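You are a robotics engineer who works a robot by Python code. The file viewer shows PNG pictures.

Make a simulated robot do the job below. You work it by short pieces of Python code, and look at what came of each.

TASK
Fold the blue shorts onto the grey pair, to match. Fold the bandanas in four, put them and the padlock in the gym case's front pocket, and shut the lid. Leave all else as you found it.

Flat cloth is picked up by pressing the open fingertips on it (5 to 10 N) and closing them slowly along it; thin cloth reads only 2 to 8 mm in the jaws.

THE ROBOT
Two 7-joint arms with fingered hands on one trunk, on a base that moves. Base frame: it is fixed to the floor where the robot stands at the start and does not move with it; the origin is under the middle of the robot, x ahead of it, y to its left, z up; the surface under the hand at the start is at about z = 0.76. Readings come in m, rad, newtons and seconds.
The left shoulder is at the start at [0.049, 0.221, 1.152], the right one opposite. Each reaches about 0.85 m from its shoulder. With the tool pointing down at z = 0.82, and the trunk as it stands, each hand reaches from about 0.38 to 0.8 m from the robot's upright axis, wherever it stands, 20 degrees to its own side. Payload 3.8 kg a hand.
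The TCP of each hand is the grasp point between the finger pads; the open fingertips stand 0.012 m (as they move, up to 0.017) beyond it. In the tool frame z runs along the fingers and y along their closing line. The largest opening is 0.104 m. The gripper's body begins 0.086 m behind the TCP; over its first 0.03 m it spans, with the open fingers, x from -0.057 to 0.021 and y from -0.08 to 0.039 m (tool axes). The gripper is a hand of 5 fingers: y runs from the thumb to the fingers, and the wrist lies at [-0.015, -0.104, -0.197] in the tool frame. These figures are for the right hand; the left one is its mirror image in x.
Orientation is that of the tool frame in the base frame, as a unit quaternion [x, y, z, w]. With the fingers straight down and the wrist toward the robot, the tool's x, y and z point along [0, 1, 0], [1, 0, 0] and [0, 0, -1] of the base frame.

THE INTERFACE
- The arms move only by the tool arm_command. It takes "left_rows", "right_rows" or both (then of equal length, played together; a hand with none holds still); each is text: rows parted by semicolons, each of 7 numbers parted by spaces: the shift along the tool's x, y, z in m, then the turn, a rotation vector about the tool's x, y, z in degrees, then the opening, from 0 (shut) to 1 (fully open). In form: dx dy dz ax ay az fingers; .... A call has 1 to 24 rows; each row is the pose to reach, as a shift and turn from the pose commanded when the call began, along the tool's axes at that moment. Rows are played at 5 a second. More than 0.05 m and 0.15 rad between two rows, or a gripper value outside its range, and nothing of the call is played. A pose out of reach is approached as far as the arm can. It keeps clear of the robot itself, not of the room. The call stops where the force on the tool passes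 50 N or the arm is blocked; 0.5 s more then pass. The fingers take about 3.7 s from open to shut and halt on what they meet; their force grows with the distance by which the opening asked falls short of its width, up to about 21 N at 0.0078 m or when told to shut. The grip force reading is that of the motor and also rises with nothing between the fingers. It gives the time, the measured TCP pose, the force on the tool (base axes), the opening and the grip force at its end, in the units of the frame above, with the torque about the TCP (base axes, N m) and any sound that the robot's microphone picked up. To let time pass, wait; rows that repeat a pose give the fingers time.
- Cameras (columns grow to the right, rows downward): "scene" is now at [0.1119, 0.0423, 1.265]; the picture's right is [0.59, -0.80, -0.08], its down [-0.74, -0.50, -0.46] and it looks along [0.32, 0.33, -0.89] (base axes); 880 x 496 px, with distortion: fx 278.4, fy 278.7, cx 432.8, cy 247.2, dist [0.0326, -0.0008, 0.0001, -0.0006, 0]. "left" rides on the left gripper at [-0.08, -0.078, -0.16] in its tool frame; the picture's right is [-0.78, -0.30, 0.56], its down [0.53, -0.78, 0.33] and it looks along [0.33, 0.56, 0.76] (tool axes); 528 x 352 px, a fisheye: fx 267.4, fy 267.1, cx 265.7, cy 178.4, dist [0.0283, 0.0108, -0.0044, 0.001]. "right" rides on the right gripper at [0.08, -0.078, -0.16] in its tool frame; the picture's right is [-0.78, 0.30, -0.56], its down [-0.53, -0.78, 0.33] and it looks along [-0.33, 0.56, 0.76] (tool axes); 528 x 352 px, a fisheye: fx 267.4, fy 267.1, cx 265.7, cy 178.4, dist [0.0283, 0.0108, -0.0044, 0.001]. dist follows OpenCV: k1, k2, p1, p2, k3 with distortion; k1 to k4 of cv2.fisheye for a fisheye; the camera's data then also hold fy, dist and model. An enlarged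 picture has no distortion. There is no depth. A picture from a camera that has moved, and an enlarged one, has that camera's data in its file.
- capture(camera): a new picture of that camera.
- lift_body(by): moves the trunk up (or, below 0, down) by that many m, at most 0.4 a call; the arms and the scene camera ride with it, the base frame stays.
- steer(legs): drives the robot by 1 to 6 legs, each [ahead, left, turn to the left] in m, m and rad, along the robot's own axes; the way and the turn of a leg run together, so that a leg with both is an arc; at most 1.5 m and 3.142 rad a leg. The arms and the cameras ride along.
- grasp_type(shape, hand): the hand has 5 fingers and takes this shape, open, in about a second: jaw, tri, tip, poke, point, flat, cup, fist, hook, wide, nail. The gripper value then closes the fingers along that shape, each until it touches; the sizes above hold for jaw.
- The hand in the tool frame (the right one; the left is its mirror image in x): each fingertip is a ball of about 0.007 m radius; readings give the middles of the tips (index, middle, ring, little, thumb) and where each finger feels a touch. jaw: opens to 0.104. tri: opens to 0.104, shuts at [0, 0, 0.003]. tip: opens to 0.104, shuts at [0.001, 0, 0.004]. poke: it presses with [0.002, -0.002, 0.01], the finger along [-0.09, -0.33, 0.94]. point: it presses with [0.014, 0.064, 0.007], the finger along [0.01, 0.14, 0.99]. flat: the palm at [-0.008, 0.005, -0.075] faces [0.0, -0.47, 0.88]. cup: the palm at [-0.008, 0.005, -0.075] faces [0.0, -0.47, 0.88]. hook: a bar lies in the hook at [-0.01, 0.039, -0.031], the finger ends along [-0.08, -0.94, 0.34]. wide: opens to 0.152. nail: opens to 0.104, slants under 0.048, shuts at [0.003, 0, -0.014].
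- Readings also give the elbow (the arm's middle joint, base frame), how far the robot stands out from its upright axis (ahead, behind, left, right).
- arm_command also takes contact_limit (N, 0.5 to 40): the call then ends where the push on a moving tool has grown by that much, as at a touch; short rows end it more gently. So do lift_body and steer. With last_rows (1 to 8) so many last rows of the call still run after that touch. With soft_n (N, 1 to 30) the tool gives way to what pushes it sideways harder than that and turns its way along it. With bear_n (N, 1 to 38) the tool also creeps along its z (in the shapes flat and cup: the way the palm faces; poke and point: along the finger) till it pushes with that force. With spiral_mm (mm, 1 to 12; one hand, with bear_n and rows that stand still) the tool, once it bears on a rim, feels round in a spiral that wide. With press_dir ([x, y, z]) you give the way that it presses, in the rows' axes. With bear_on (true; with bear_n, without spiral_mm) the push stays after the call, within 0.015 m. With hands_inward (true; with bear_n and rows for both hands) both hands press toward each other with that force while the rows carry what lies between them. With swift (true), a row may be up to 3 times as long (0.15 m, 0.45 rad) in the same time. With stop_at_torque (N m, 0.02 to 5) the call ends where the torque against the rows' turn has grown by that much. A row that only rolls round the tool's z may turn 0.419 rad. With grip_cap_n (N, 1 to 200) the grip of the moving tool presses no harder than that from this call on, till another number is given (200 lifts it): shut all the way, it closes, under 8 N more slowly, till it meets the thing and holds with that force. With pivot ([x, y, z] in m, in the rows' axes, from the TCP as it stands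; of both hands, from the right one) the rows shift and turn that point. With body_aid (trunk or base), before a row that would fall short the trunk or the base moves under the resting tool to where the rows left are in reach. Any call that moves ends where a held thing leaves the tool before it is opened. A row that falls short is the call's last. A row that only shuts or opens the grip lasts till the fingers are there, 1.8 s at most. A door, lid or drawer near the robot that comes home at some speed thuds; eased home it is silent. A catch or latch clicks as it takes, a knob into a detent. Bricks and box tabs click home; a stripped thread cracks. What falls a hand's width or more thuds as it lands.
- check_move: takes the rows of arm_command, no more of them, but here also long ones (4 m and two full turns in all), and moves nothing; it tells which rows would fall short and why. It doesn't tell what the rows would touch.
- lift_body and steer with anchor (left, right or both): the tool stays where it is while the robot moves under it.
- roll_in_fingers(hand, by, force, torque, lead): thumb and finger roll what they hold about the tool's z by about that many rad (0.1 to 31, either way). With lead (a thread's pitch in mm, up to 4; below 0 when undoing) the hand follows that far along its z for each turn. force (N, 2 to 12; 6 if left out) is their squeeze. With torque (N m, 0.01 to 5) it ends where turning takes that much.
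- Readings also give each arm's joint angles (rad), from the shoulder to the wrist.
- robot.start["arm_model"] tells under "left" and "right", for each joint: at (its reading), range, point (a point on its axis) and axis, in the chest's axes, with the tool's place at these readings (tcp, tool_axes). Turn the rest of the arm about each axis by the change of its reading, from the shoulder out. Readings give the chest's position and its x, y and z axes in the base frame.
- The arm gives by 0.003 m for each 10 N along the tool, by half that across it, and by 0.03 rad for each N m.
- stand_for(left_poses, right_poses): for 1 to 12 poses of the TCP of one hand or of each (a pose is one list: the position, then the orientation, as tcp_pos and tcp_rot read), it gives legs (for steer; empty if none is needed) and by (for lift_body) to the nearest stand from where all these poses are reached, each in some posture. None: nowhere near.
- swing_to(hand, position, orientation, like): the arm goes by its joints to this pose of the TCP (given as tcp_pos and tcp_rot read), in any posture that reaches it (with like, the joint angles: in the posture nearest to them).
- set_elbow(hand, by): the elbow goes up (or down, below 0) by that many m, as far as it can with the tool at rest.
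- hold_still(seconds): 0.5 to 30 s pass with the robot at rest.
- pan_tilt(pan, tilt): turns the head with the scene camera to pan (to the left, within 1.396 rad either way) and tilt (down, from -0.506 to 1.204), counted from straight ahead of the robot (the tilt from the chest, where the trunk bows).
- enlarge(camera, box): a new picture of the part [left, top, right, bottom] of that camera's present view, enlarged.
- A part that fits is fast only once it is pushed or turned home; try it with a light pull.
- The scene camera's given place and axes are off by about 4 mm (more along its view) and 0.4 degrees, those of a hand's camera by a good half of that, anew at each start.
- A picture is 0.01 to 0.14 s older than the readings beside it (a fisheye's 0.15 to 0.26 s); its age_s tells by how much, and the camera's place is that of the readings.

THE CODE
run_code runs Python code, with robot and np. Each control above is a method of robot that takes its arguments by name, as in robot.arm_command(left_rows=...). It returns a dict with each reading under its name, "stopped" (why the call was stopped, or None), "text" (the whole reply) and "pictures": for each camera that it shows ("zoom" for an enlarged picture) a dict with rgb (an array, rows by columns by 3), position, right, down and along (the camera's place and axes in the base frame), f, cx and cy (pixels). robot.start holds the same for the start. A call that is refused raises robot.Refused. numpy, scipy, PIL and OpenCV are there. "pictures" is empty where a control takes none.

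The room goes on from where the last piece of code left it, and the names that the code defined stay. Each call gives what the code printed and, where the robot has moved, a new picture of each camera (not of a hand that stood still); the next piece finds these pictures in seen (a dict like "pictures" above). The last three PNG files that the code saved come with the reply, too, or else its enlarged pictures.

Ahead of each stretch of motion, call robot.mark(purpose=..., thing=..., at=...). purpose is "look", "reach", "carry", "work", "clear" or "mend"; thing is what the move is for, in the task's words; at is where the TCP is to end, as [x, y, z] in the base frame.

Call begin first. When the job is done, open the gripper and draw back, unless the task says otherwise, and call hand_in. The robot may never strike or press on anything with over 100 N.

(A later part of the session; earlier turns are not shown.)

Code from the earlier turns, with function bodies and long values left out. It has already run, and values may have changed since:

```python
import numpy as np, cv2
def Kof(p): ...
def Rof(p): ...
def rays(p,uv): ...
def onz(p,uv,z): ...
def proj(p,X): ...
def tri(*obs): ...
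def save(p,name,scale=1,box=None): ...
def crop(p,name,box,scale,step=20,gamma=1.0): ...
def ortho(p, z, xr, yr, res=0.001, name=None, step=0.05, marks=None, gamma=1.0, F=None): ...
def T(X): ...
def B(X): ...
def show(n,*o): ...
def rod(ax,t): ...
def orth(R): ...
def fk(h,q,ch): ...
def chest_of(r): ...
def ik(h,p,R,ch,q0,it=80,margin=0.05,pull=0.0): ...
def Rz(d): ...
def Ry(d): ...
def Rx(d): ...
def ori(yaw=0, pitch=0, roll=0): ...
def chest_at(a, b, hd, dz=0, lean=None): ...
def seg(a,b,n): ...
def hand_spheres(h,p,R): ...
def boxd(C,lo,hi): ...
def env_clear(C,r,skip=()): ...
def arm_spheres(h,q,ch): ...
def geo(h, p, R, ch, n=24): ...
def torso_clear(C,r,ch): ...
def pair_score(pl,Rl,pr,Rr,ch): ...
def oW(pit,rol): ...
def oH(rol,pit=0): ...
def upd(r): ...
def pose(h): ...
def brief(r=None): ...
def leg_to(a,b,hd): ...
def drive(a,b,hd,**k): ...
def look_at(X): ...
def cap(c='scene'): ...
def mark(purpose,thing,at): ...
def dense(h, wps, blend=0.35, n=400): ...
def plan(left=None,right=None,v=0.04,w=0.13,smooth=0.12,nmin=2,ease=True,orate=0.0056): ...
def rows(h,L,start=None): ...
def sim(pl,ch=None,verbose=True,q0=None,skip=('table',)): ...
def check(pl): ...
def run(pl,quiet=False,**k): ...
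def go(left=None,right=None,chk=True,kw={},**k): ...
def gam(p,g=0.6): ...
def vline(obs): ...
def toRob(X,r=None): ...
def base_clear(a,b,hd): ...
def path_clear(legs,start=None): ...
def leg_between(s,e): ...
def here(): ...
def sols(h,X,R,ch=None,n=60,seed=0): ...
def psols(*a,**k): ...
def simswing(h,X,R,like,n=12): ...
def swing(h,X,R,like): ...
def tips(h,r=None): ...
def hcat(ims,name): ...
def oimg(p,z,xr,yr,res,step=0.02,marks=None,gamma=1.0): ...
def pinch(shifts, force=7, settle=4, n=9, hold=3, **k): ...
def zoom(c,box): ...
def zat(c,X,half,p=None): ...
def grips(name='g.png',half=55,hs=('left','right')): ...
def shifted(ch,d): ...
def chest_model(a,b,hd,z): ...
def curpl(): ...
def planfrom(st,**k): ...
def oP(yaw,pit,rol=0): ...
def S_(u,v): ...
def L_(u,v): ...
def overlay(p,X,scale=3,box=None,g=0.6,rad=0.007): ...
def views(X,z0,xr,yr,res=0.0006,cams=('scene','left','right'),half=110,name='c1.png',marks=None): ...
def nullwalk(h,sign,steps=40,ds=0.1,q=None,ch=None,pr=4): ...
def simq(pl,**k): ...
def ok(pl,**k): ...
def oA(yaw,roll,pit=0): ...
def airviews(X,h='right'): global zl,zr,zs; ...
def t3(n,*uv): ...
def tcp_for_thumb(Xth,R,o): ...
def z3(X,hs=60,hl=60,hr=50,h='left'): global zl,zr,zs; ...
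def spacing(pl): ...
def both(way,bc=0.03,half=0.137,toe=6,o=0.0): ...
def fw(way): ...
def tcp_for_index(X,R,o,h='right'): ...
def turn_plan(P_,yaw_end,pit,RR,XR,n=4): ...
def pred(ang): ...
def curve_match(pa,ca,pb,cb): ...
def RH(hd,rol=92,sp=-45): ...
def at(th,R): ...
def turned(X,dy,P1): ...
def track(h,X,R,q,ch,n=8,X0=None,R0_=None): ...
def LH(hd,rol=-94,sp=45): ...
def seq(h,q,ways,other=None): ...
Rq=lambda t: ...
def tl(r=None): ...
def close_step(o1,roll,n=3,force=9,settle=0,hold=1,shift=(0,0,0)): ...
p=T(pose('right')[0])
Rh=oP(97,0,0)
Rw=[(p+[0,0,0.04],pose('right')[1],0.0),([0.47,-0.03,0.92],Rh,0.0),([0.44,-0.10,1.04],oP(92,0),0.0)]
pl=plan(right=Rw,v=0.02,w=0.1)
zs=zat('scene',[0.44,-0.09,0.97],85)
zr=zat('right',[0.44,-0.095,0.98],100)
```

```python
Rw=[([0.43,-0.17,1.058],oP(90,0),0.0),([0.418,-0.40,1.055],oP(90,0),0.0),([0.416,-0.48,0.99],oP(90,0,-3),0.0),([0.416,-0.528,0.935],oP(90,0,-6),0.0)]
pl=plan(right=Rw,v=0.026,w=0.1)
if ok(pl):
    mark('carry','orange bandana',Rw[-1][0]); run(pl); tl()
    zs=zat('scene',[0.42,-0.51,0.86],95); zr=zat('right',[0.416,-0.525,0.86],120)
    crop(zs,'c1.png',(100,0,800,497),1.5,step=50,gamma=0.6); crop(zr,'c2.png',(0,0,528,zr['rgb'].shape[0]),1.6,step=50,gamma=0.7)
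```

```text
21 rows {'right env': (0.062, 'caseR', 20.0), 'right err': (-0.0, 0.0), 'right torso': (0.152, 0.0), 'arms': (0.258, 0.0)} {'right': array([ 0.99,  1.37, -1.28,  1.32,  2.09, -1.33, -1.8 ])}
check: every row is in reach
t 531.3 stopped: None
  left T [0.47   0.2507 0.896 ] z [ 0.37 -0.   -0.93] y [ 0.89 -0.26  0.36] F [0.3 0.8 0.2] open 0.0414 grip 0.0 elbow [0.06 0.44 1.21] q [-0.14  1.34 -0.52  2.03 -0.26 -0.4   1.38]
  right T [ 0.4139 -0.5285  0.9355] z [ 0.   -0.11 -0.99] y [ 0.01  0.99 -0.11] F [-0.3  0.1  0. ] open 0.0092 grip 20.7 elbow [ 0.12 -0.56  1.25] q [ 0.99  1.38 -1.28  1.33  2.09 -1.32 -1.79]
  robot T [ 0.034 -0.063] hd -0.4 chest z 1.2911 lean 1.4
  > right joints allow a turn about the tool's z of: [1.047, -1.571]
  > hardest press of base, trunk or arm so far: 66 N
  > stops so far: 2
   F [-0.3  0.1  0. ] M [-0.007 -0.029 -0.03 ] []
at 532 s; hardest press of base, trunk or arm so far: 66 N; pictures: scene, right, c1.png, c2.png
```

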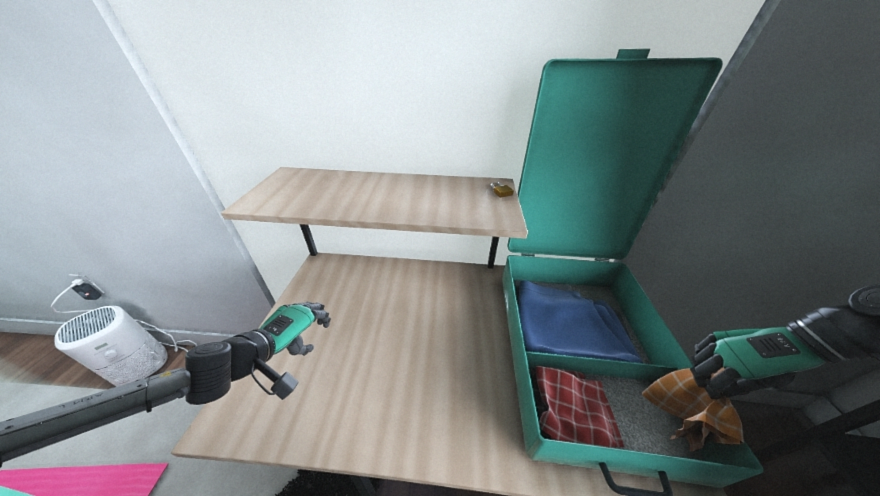

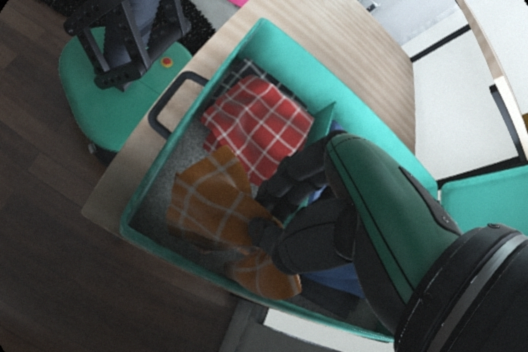

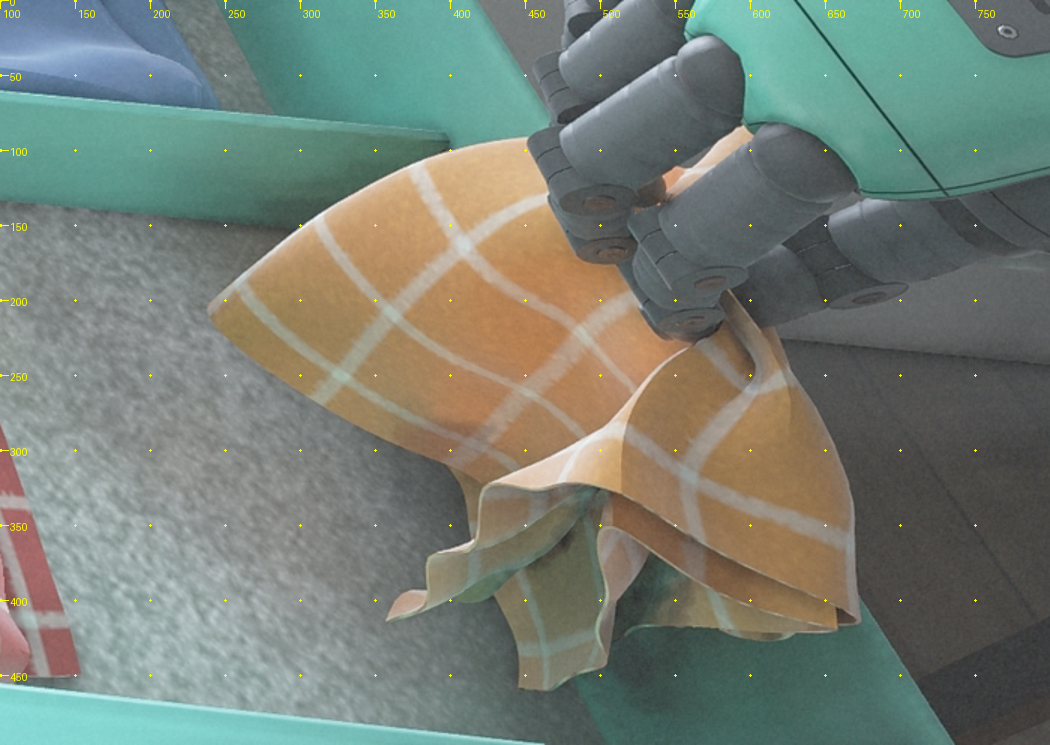

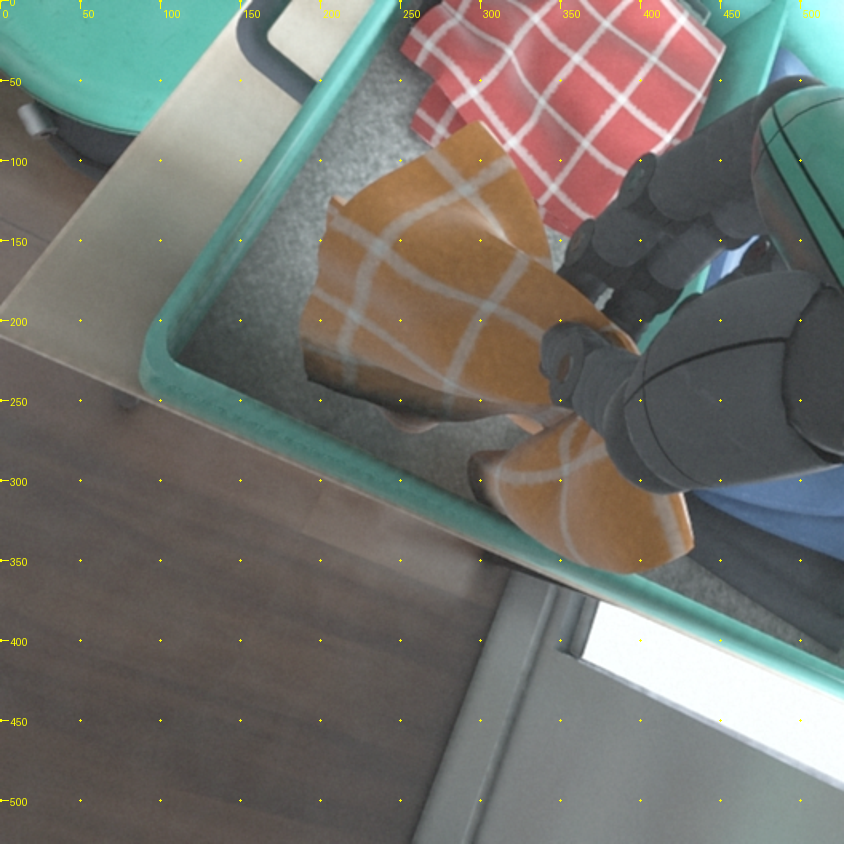

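```python
Rw=[([0.416,-0.525,0.914],oP(90,0,-8),0.0),([0.416,-0.468,0.886],oP(90,0,-16),0.0),([0.416,-0.395,0.84],oP(90,0,-28),0.0)]
pl=plan(right=Rw,v=0.014,w=0.08)
if ok(pl):
    mark('carry','orange bandana',Rw[-1][0]); run(pl); tl()
    zs=zat('scene',[0.42,-0.45,0.80],95); zr=zat('right',[0.416,-0.44,0.80],130)
    crop(zs,'c1.png',(100,0,800,497),1.5,step=50,gamma=0.6); crop(zr,'c2.png',(0,0,528,zr['rgb'].shape[0]),1.6,step=50,gamma=0.7)
```

```text
15 rows {'right env': (0.039, 'div', 13.0), 'right err': (-0.0001, 1.0), 'right torso': (0.186, 13.0), 'arms': (0.326, 0.0)} {'right': array([ 0.97,  1.15, -1.46,  1.68,  1.4 , -1.06, -1.05])}
check: every row is in reach
t 535.3 stopped: None
  left T [0.47   0.2507 0.896 ] z [ 0.37 -0.   -0.93] y [ 0.89 -0.26  0.36] F [0.4 1.  0.1] open 0.0414 grip 0.0 elbow [0.06 0.44 1.21] q [-0.14  1.34 -0.51  2.03 -0.26 -0.4   1.38]
  right T [ 0.4149 -0.3944  0.8404] z [ 0.   -0.47 -0.88] y [ 0.    0.88 -0.47] F [-0.2  0.   0.9] open 0.009 grip 21.1 elbow [ 0.17 -0.54  1.21] q [ 0.99  1.16 -1.49  1.69  1.41 -1.05 -1.05]
  robot T [ 0.034 -0.063] hd -0.4 chest z 1.2901 lean 1.5
  > right joints allow a turn about the tool's z of: [2.793, -2.443]
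  > hardest press of base, trunk or arm so far: 66 N
  > stops so far: 2
   F [-0.2  0.   0.9] M [-0.015 -0.058 -0.01 ] []
at 535 s; hardest press of base, trunk or arm so far: 66 N; pictures: scene, right, c1.png, c2.png
```

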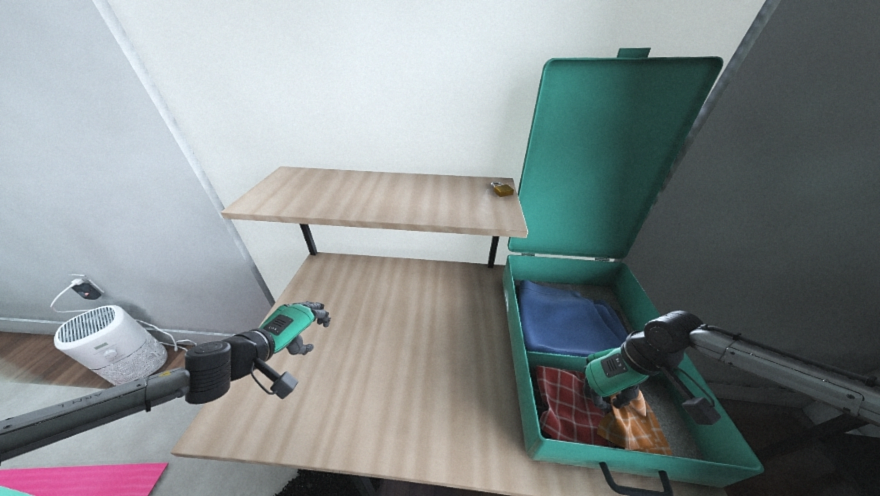

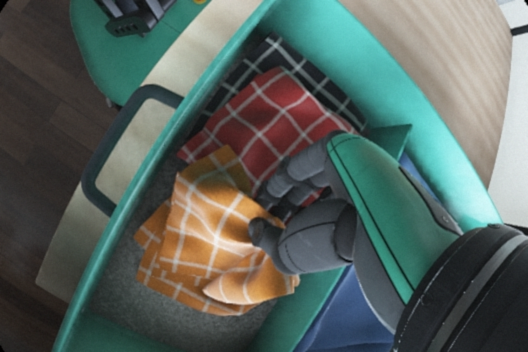

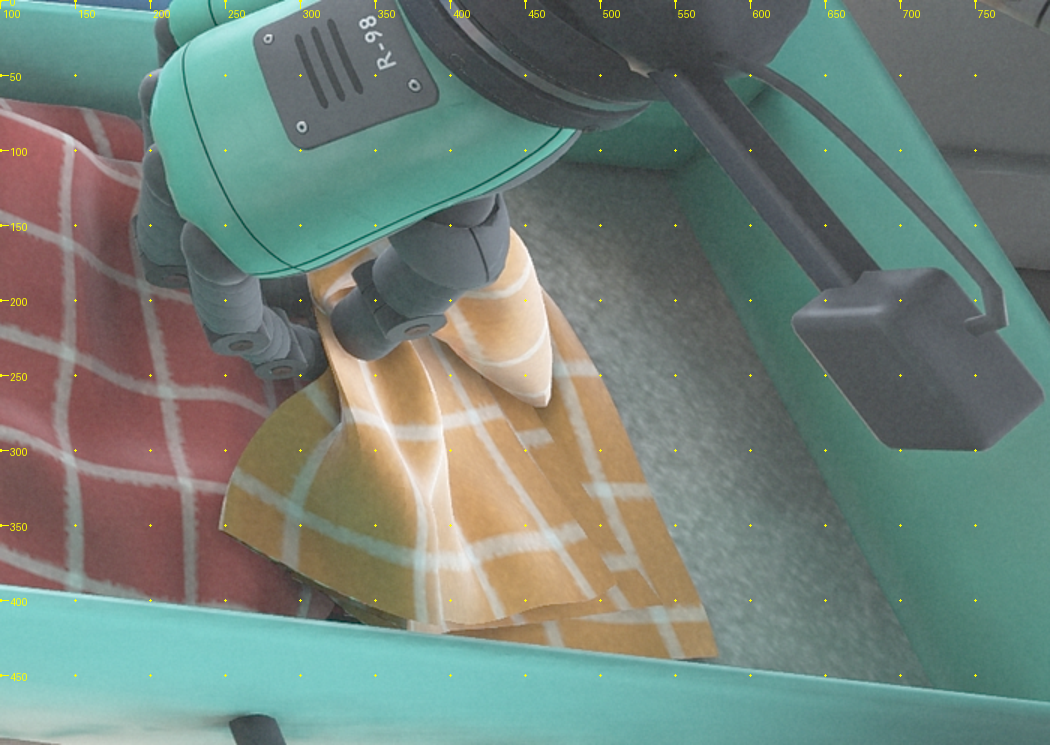

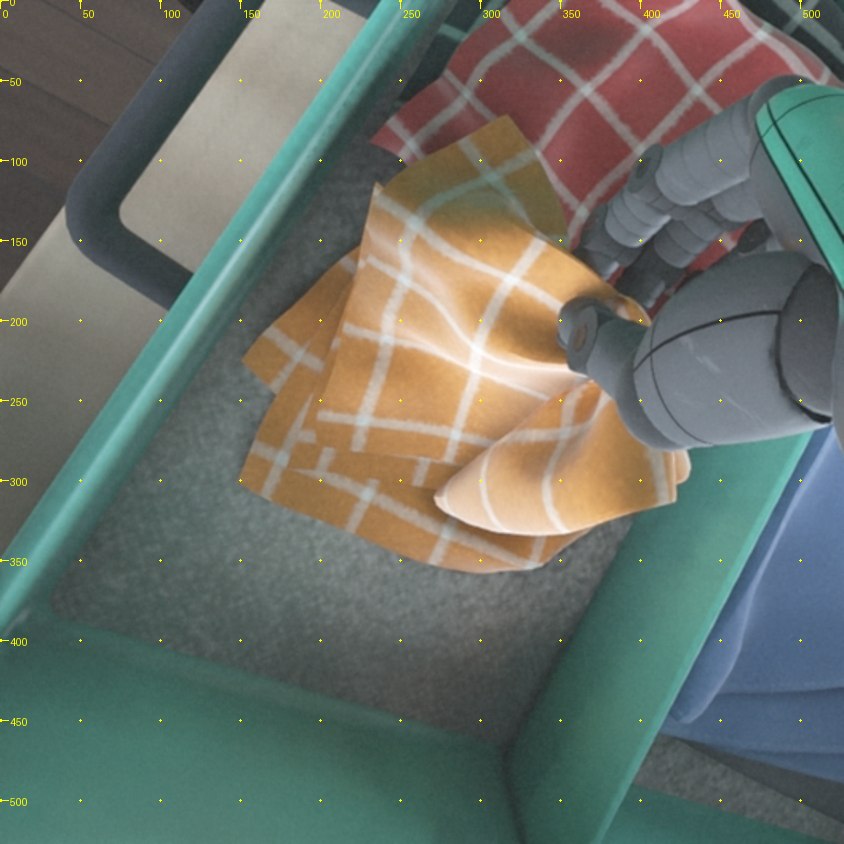

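```python
zs=zat('scene',[0.42,-0.44,0.80],55); zr=zat('right',[0.43,-0.45,0.80],75)
crop(zs,'c1.png',(0,0,880,497),1.3,step=50,gamma=0.6); crop(zr,'c2.png',(0,0,528,zr['rgb'].shape[0]),1.8,step=50,gamma=0.7)
views([0.42,-0.45,0.78],0.772,(0.31,0.53),(-0.58,-0.32),res=0.0005,half=120,cams=('scene','right'),name='c3.png')
print(tips('right'))
```

```text
[[ 0.4092 -0.3842  0.8301]
 [ 0.4259 -0.3847  0.8308]
 [ 0.4433 -0.3877  0.8362]
 [ 0.4585 -0.3804  0.8468]
 [ 0.4126 -0.3956  0.8408]]
at 535 s; hardest press of base, trunk or arm so far: 66 N; pictures: c1.png, c2.png, c3.png
```

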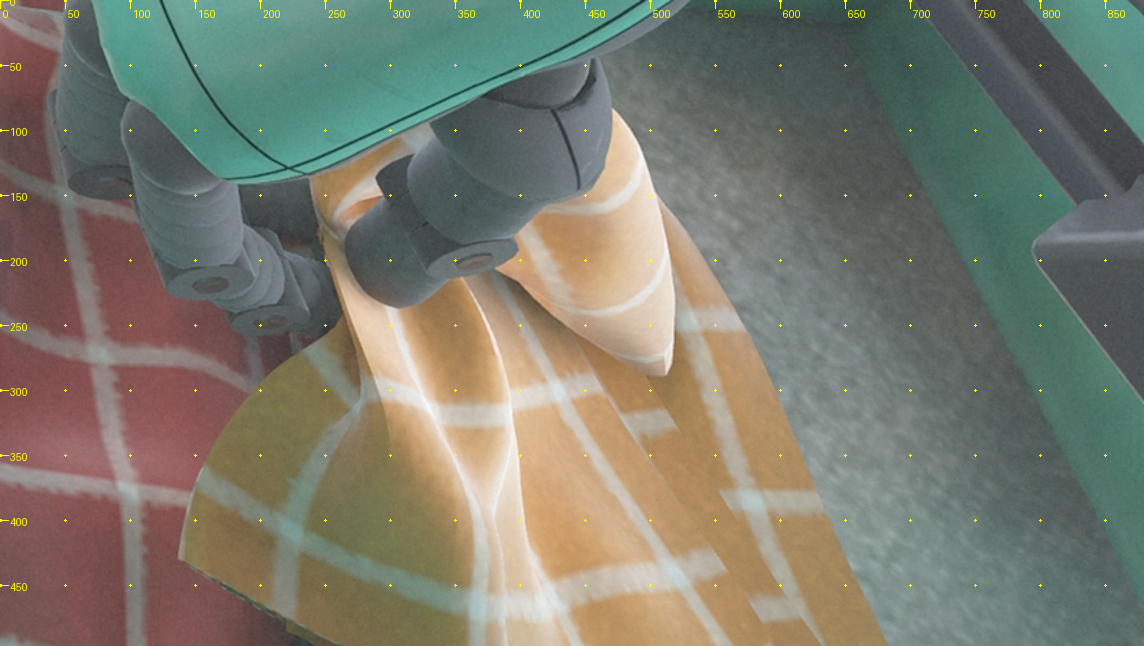

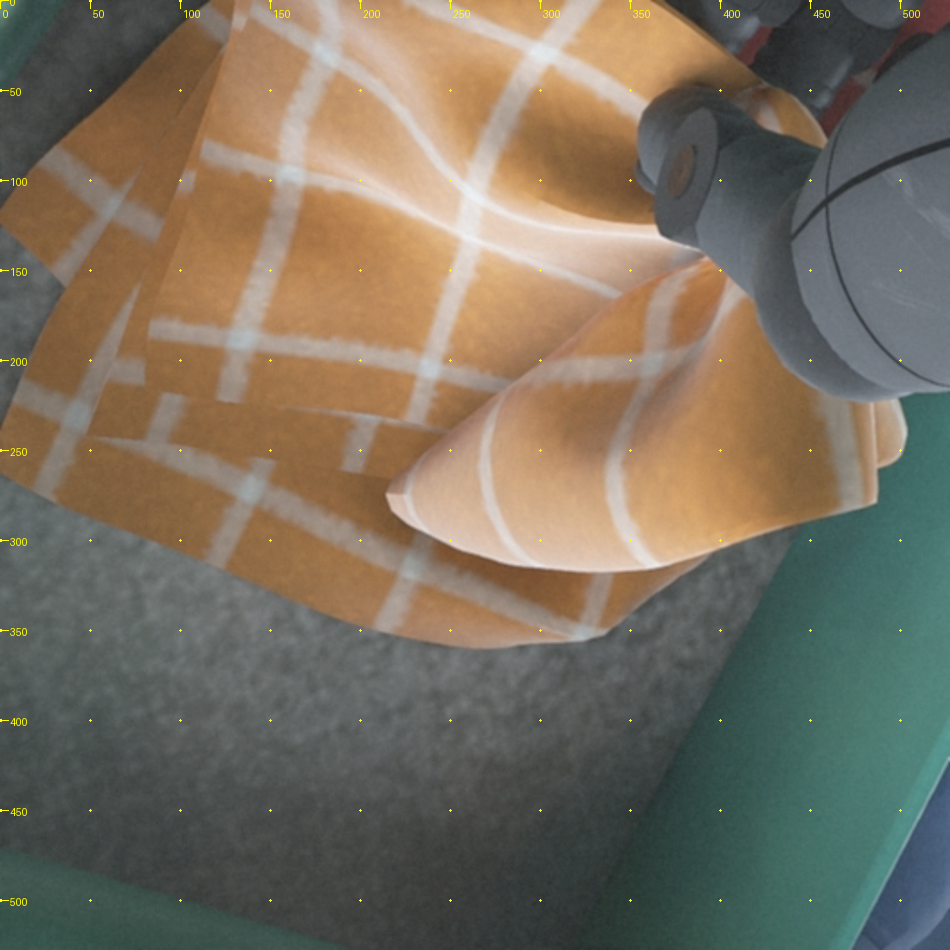

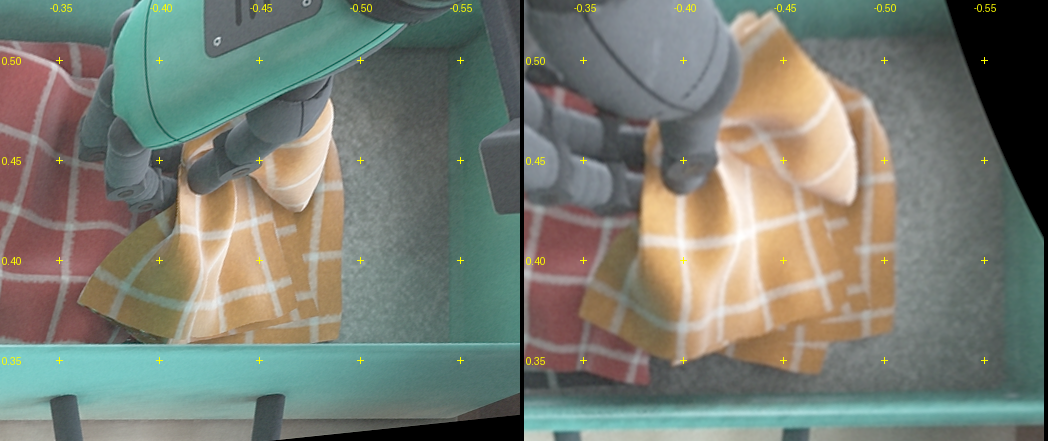

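```python
t3('corner',(508,288),None,(215,275)); t3('l8 edge',(512,195),None,(298,314)); t3('l7 edge',(492,118),None,(362,315))
t3('l8 x long',(437,237),None,(282,207)); t3('l7 x long',(405,160),None,(357,203))
t3('top near l9xl1',(520,440),None,(133,190)); t3('top l9xl2',(432,300),None,(238,205)); t3('bottom l9x',(572,385),None,(140,272))
print(T(zs['position']),T(zr['position']))
```

```text
corner [ 0.4479 -0.5018  0.7213] [0.0008, 0.0008]
l8 edge [ 0.4503 -0.4768  0.7839] [0.0058, 0.0058]
l7 edge [ 0.4497 -0.4555  0.8223] [0.0041, 0.0041]
l8 x long [ 0.4331 -0.4515  0.7799] [0.0006, 0.0006]
l7 x long [ 0.4386 -0.4325  0.8117] [0.0015, 0.0015]
top near l9xl1 [ 0.4009 -0.4814  0.7315] [0.0017, 0.0017]
top l9xl2 [ 0.4355 -0.4695  0.7361] [0.0005, 0.0005]
bottom l9x [ 0.4265 -0.5167  0.7083] [0.0012, 0.0012]
[ 0.1309 -0.0496  1.4341] [ 0.3335 -0.3896  1.0182]
at 535 s; hardest press of base, trunk or arm so far: 66 N; pictures: none, as the robot has not moved
```

```python
zr0=zr
for db in (0.012,0.016):
    zr=dict(zr0); zr['position']=np.array(zr0['position'])+B([-0.004,db,0]); print(db)
    t3('corner',(508,288),None,(215,275)); t3('l8 edge',(512,195),None,(298,314)); t3('l7 edge',(492,118),None,(362,315))
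    t3('l8 x long',(437,237),None,(282,207)); t3('l7 x long',(405,160),None,(357,203))
    t3('top near l9xl1',(520,440),None,(133,190)); t3('top l9xl2',(432,300),None,(238,205)); t3('bottom l9x',(572,385),None,(140,272))
```

```text
0.012
corner [ 0.4263 -0.472   0.7683] [0.0002, 0.0002]
l8 edge [ 0.4299 -0.4517  0.8205] [0.0032, 0.0032]
l7 edge [ 0.4323 -0.4354  0.8498] [0.001, 0.001]
l8 x long [ 0.4163 -0.4308  0.8134] [0.0007, 0.0007]
l7 x long [ 0.423  -0.4152  0.8387] [0.0006, 0.0006]
top near l9xl1 [ 0.3873 -0.4576  0.7694] [0.0006, 0.0006]
top l9xl2 [ 0.4183 -0.4466  0.7741] [0.0001, 0.0001]
bottom l9x [ 0.4072 -0.4848  0.7575] [0.0004, 0.0004]
0.016
corner [ 0.4199 -0.4622  0.7837] [0.0006, 0.0006]
l8 edge [ 0.423  -0.4426  0.8344] [0.003, 0.003]
l7 edge [ 0.4261 -0.4278  0.8608] [0.0005, 0.0005]
l8 x long [ 0.4113 -0.4239  0.8247] [0.0004, 0.0004]
l7 x long [ 0.4181 -0.4091  0.8484] [0.0007, 0.0007]
top near l9xl1 [ 0.3839 -0.4506  0.7803] [0.0004, 0.0004]
top l9xl2 [ 0.4134 -0.4392  0.7864] [0.0004, 0.0004]
bottom l9x [ 0.4021 -0.4752  0.7718] [0.0005, 0.0005]
at 535 s; hardest press of base, trunk or arm so far: 66 N; pictures: none, as the robot has not moved
```

```python
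Rn=oP(125,0,-32)
print(T(Rn[:,0]).round(2),T(Rn[:,1]).round(2),T(Rn[:,2]).round(2))
Rw=[([0.410,-0.374,0.828],Rn,0.0)]
pl=plan(right=Rw,v=0.006,w=0.07)
if ok(pl):
    mark('work','orange bandana',Rw[-1][0]); run(pl); tl()
    zs=zat('scene',[0.42,-0.43,0.80],70); zr=zat('right',[0.42,-0.43,0.80],130)
    crop(zs,'c1.png',(0,0,880,497),1.3,step=50,gamma=0.6); crop(zr,'c2.png',(0,0,528,zr['rgb'].shape[0]),1.6,step=50,gamma=0.7)
    views([0.42,-0.45,0.78],0.775,(0.31,0.53),(-0.58,-0.30),res=0.0005,half=120,cams=('scene','right'),name='c3.png')
```

```text
[-0.82 -0.49  0.3 ] [-0.57  0.69 -0.43] [ 0.   -0.53 -0.85]
12 rows {'right env': (0.04, 'div', 0.0), 'right err': (-0.0001, 1.0), 'right torso': (0.159, 10.0), 'arms': (0.326, 0.0)} {'right': array([ 1.07,  0.88, -1.57,  1.45,  1.47, -1.43, -1.5 ])}
check: every row is in reach
t 537.9 stopped: None
  left T [0.4702 0.2507 0.8959] z [ 0.37 -0.   -0.93] y [ 0.89 -0.26  0.36] F [0.3 0.8 0.2] open 0.0414 grip 0.0 elbow [0.06 0.44 1.21] q [-0.14  1.34 -0.51  2.03 -0.26 -0.4   1.38]
  right T [ 0.4106 -0.3741  0.8277] z [-0.   -0.53 -0.85] y [-0.58  0.69 -0.43] F [-0.3 -0.3  1. ] open 0.009 grip 20.8 elbow [ 0.23 -0.48  1.18] q [ 1.05  0.87 -1.55  1.44  1.46 -1.44 -1.51]
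  robot T [ 0.034 -0.063] hd -0.4 chest z 1.2901 lean 1.5
  > right joints allow a turn about the tool's z of: [4.712, -1.92]
  > hardest press of base, trunk or arm so far: 66 N
  > stops so far: 2
   F [-0.3 -0.3  1. ] M [ 0.058 -0.097 -0.02 ] []
at 538 s; hardest press of base, trunk or arm so far: 66 N; pictures: scene, right, c1.png, c2.png, c3.png
```

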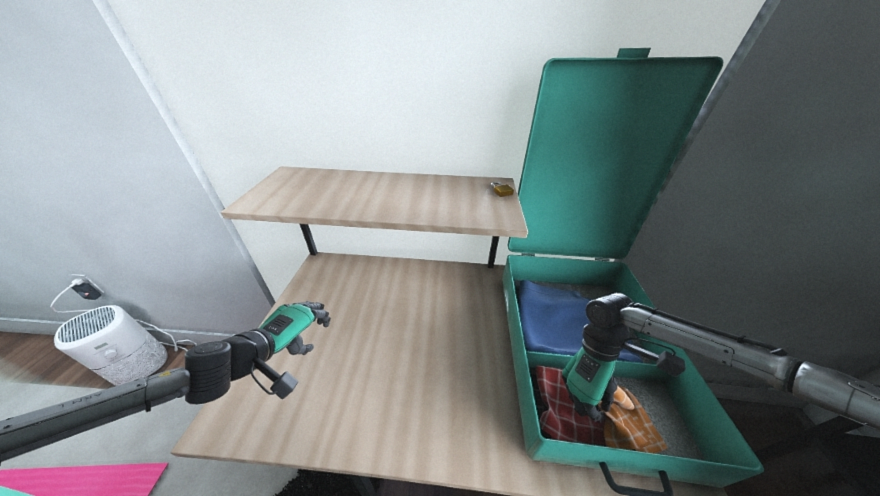

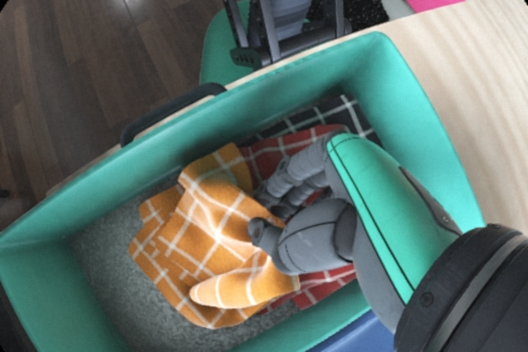

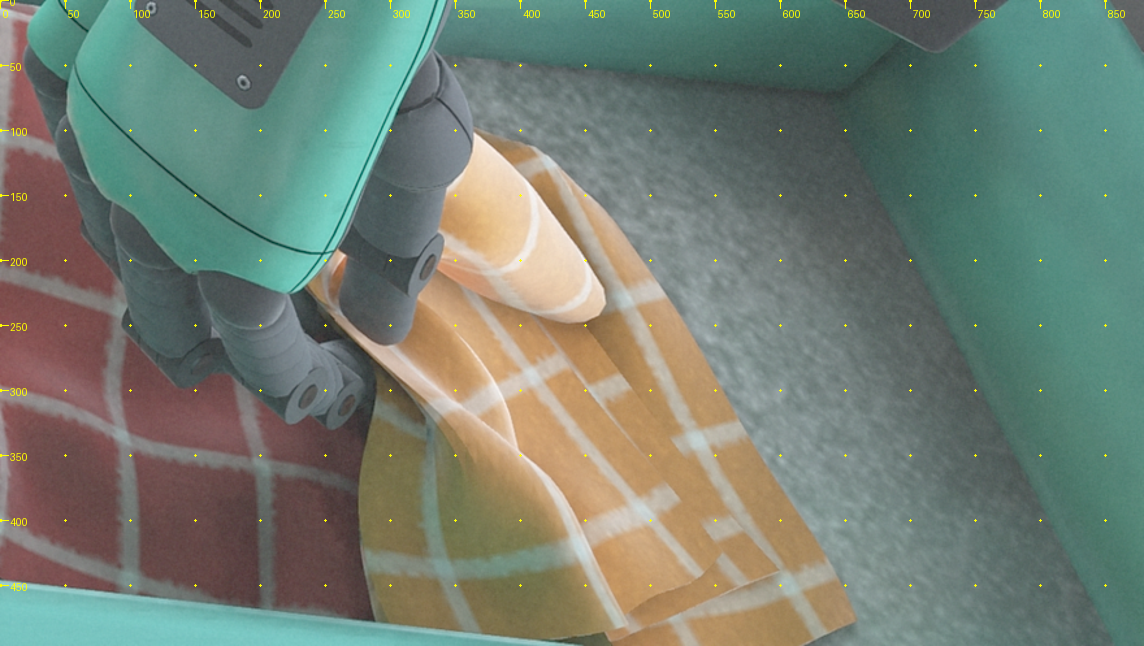

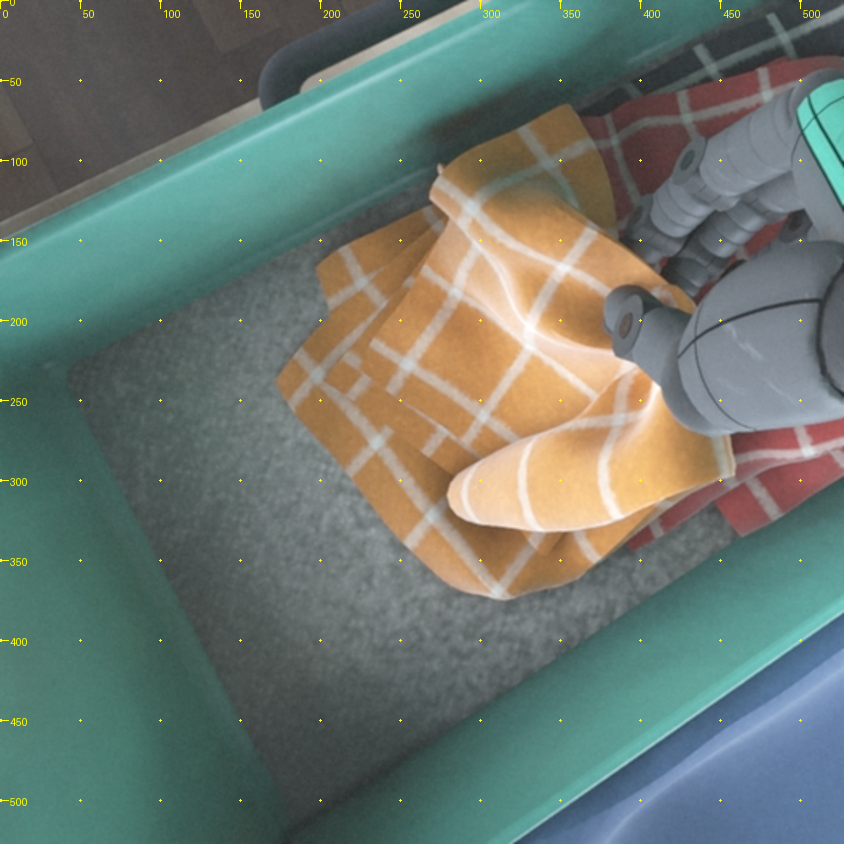

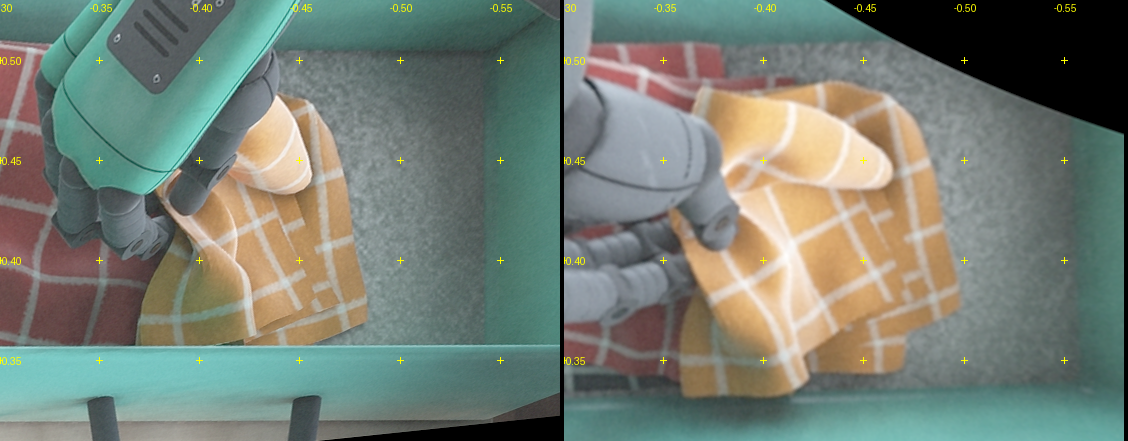

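```python
Rn=oP(118,0,-34)
Rw=[([0.416,-0.368,0.815],Rn,0.0)]
pl=plan(right=Rw,v=0.006,w=0.05)
p,R=pl['right'][-1][:2]
pl['right']+= [(p,R,0.006*(i+1)) for i in range(6)]+[(p,R,0.036)]
if ok(pl):
    mark('carry','orange bandana',Rw[-1][0]); run(pl); tl()
    zs=zat('scene',[0.42,-0.43,0.80],70); zr=zat('right',[0.42,-0.43,0.80],130)
    crop(zs,'c1.png',(0,0,880,497),1.3,step=50,gamma=0.6); crop(zr,'c2.png',(0,0,528,zr['rgb'].shape[0]),1.6,step=50,gamma=0.7)
    views([0.42,-0.45,0.78],0.778,(0.31,0.53),(-0.58,-0.30),res=0.0005,half=120,cams=('scene','right'),name='c3.png')
```

```text
11 rows {'right env': (0.031, 'div', 3.0), 'right err': (-0.0, 0.0), 'right torso': (0.157, 1.0), 'arms': (0.326, 0.0)} {'right': array([ 1.03,  0.86, -1.55,  1.44,  1.41, -1.36, -1.38])}
check: every row is in reach
t 541.0 stopped: None
  left T [0.4701 0.2507 0.8959] z [ 0.37 -0.   -0.93] y [ 0.89 -0.26  0.36] F [0.5 0.7 0.3] open 0.0414 grip 0.1 elbow [0.06 0.44 1.21] q [-0.14  1.34 -0.51  2.03 -0.26 -0.4   1.38]
  right T [ 0.4164 -0.3688  0.8153] z [ 0.   -0.56 -0.83] y [-0.47  0.73 -0.49] F [-0.4  0.1  1.2] open 0.0363 grip 0.1 elbow [ 0.23 -0.48  1.18] q [ 1.03  0.86 -1.55  1.44  1.41 -1.37 -1.39]
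  robot T [ 0.034 -0.063] hd -0.4 chest z 1.2901 lean 1.5
  > right joints allow a turn about the tool's z of: [5.061, -2.094]
  > hardest press of base, trunk or arm so far: 66 N
  > stops so far: 2
   F [-0.4  0.1  1.2] M [-0.    -0.124  0.01 ] []
at 541 s; hardest press of base, trunk or arm so far: 66 N; pictures: scene, right, c1.png, c2.png, c3.png
```

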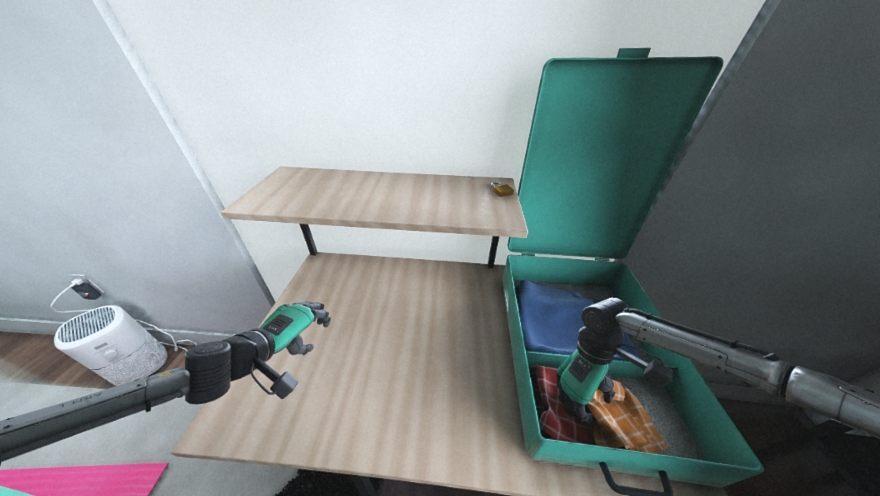

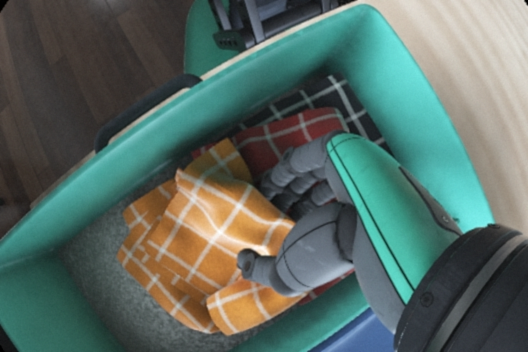

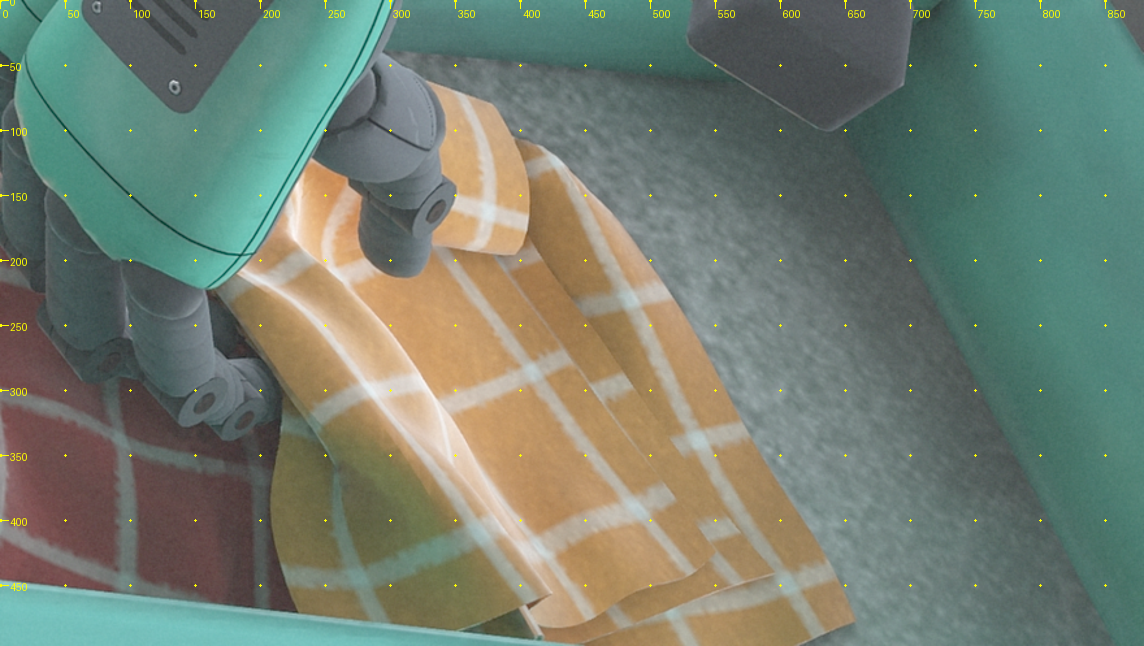

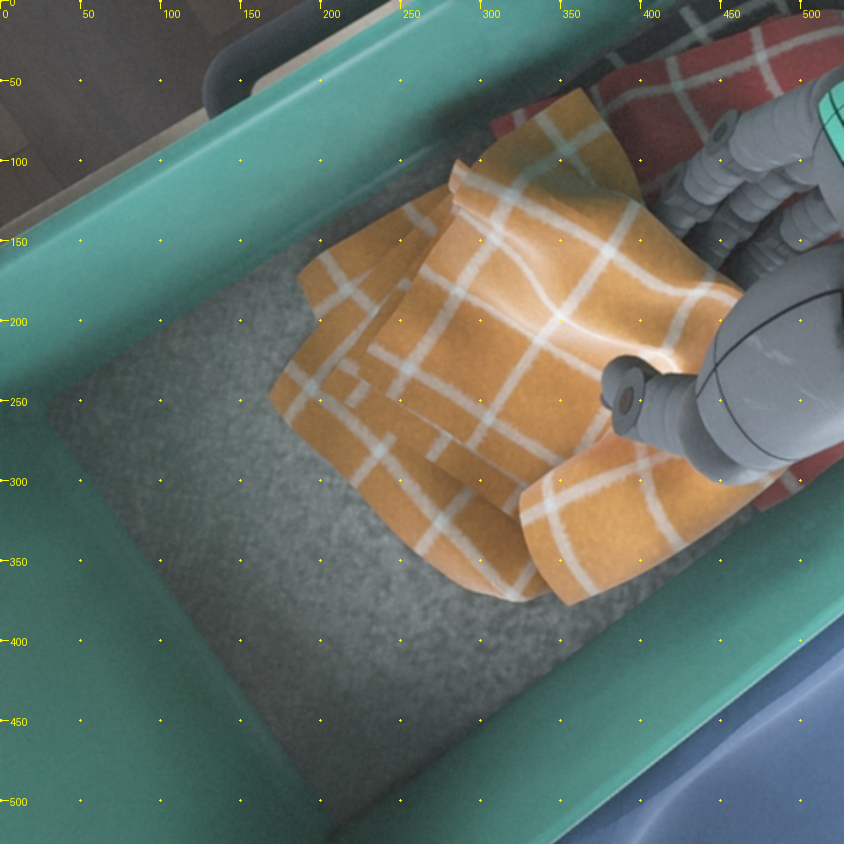

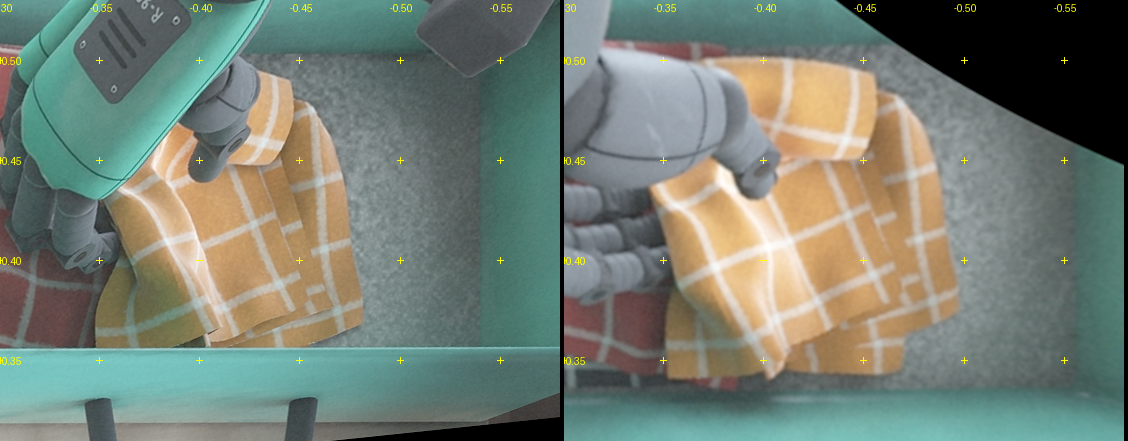

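```python
p=T(pose('right')[0])
Rw=[(p+[-0.004,0.018,0.012],oP(118,0,-28),0.04),(p+[-0.004,0.022,0.07],oP(108,0,-15),0.04),([0.42,-0.37,0.96],oP(85,0,0),0.04)]
pl=plan(right=Rw,v=0.02,w=0.11)
if ok(pl):
    mark('clear','orange bandana',Rw[-1][0]); run(pl); tl()
    zs=zat('scene',[0.42,-0.40,0.80],80); zr=zat('right',[0.42,-0.40,0.80],110)
    crop(zs,'c1.png',(0,0,880,497),1.3,step=50,gamma=0.6); crop(zr,'c2.png',(0,0,528,zr['rgb'].shape[0]),1.6,step=50,gamma=0.7)
    views([0.42,-0.42,0.78],0.782,(0.31,0.53),(-0.58,-0.22),res=0.0005,half=130,cams=('scene','right'),name='c3.png')
```

```text
11 rows {'right env': (0.032, 'div', 0.0), 'right err': (-0.0, 0.0), 'right torso': (0.157, 0.0), 'arms': (0.326, 0.0)} {'right': array([ 0.98,  1.38, -1.25,  1.75,  2.06, -1.09, -1.37])}
check: every row is in reach
t 543.5 stopped: None
  left T [0.47   0.2507 0.8959] z [ 0.38 -0.   -0.93] y [ 0.89 -0.26  0.36] F [0.4 0.8 0.3] open 0.0414 grip 0.1 elbow [0.06 0.44 1.21] q [-0.14  1.34 -0.51  2.03 -0.26 -0.4   1.38]
  right T [ 0.4196 -0.3688  0.96  ] z [ 0.   -0.01 -1.  ] y [ 0.09  1.   -0.01] F [-0.2  0.   0. ] open 0.0405 grip 0.0 elbow [ 0.12 -0.56  1.25] q [ 0.98  1.38 -1.25  1.76  2.05 -1.08 -1.35]
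  robot T [ 0.034 -0.063] hd -0.4 chest z 1.2901 lean 1.5
  > right joints allow a turn about the tool's z of: [0.873, -2.269]
  > hardest press of base, trunk or arm so far: 66 N
  > stops so far: 2
   F [-0.2  0.   0. ] M [-0.022 -0.005 -0.02 ] []
at 544 s; hardest press of base, trunk or arm so far: 66 N; pictures: scene, right, c1.png, c2.png, c3.png
```

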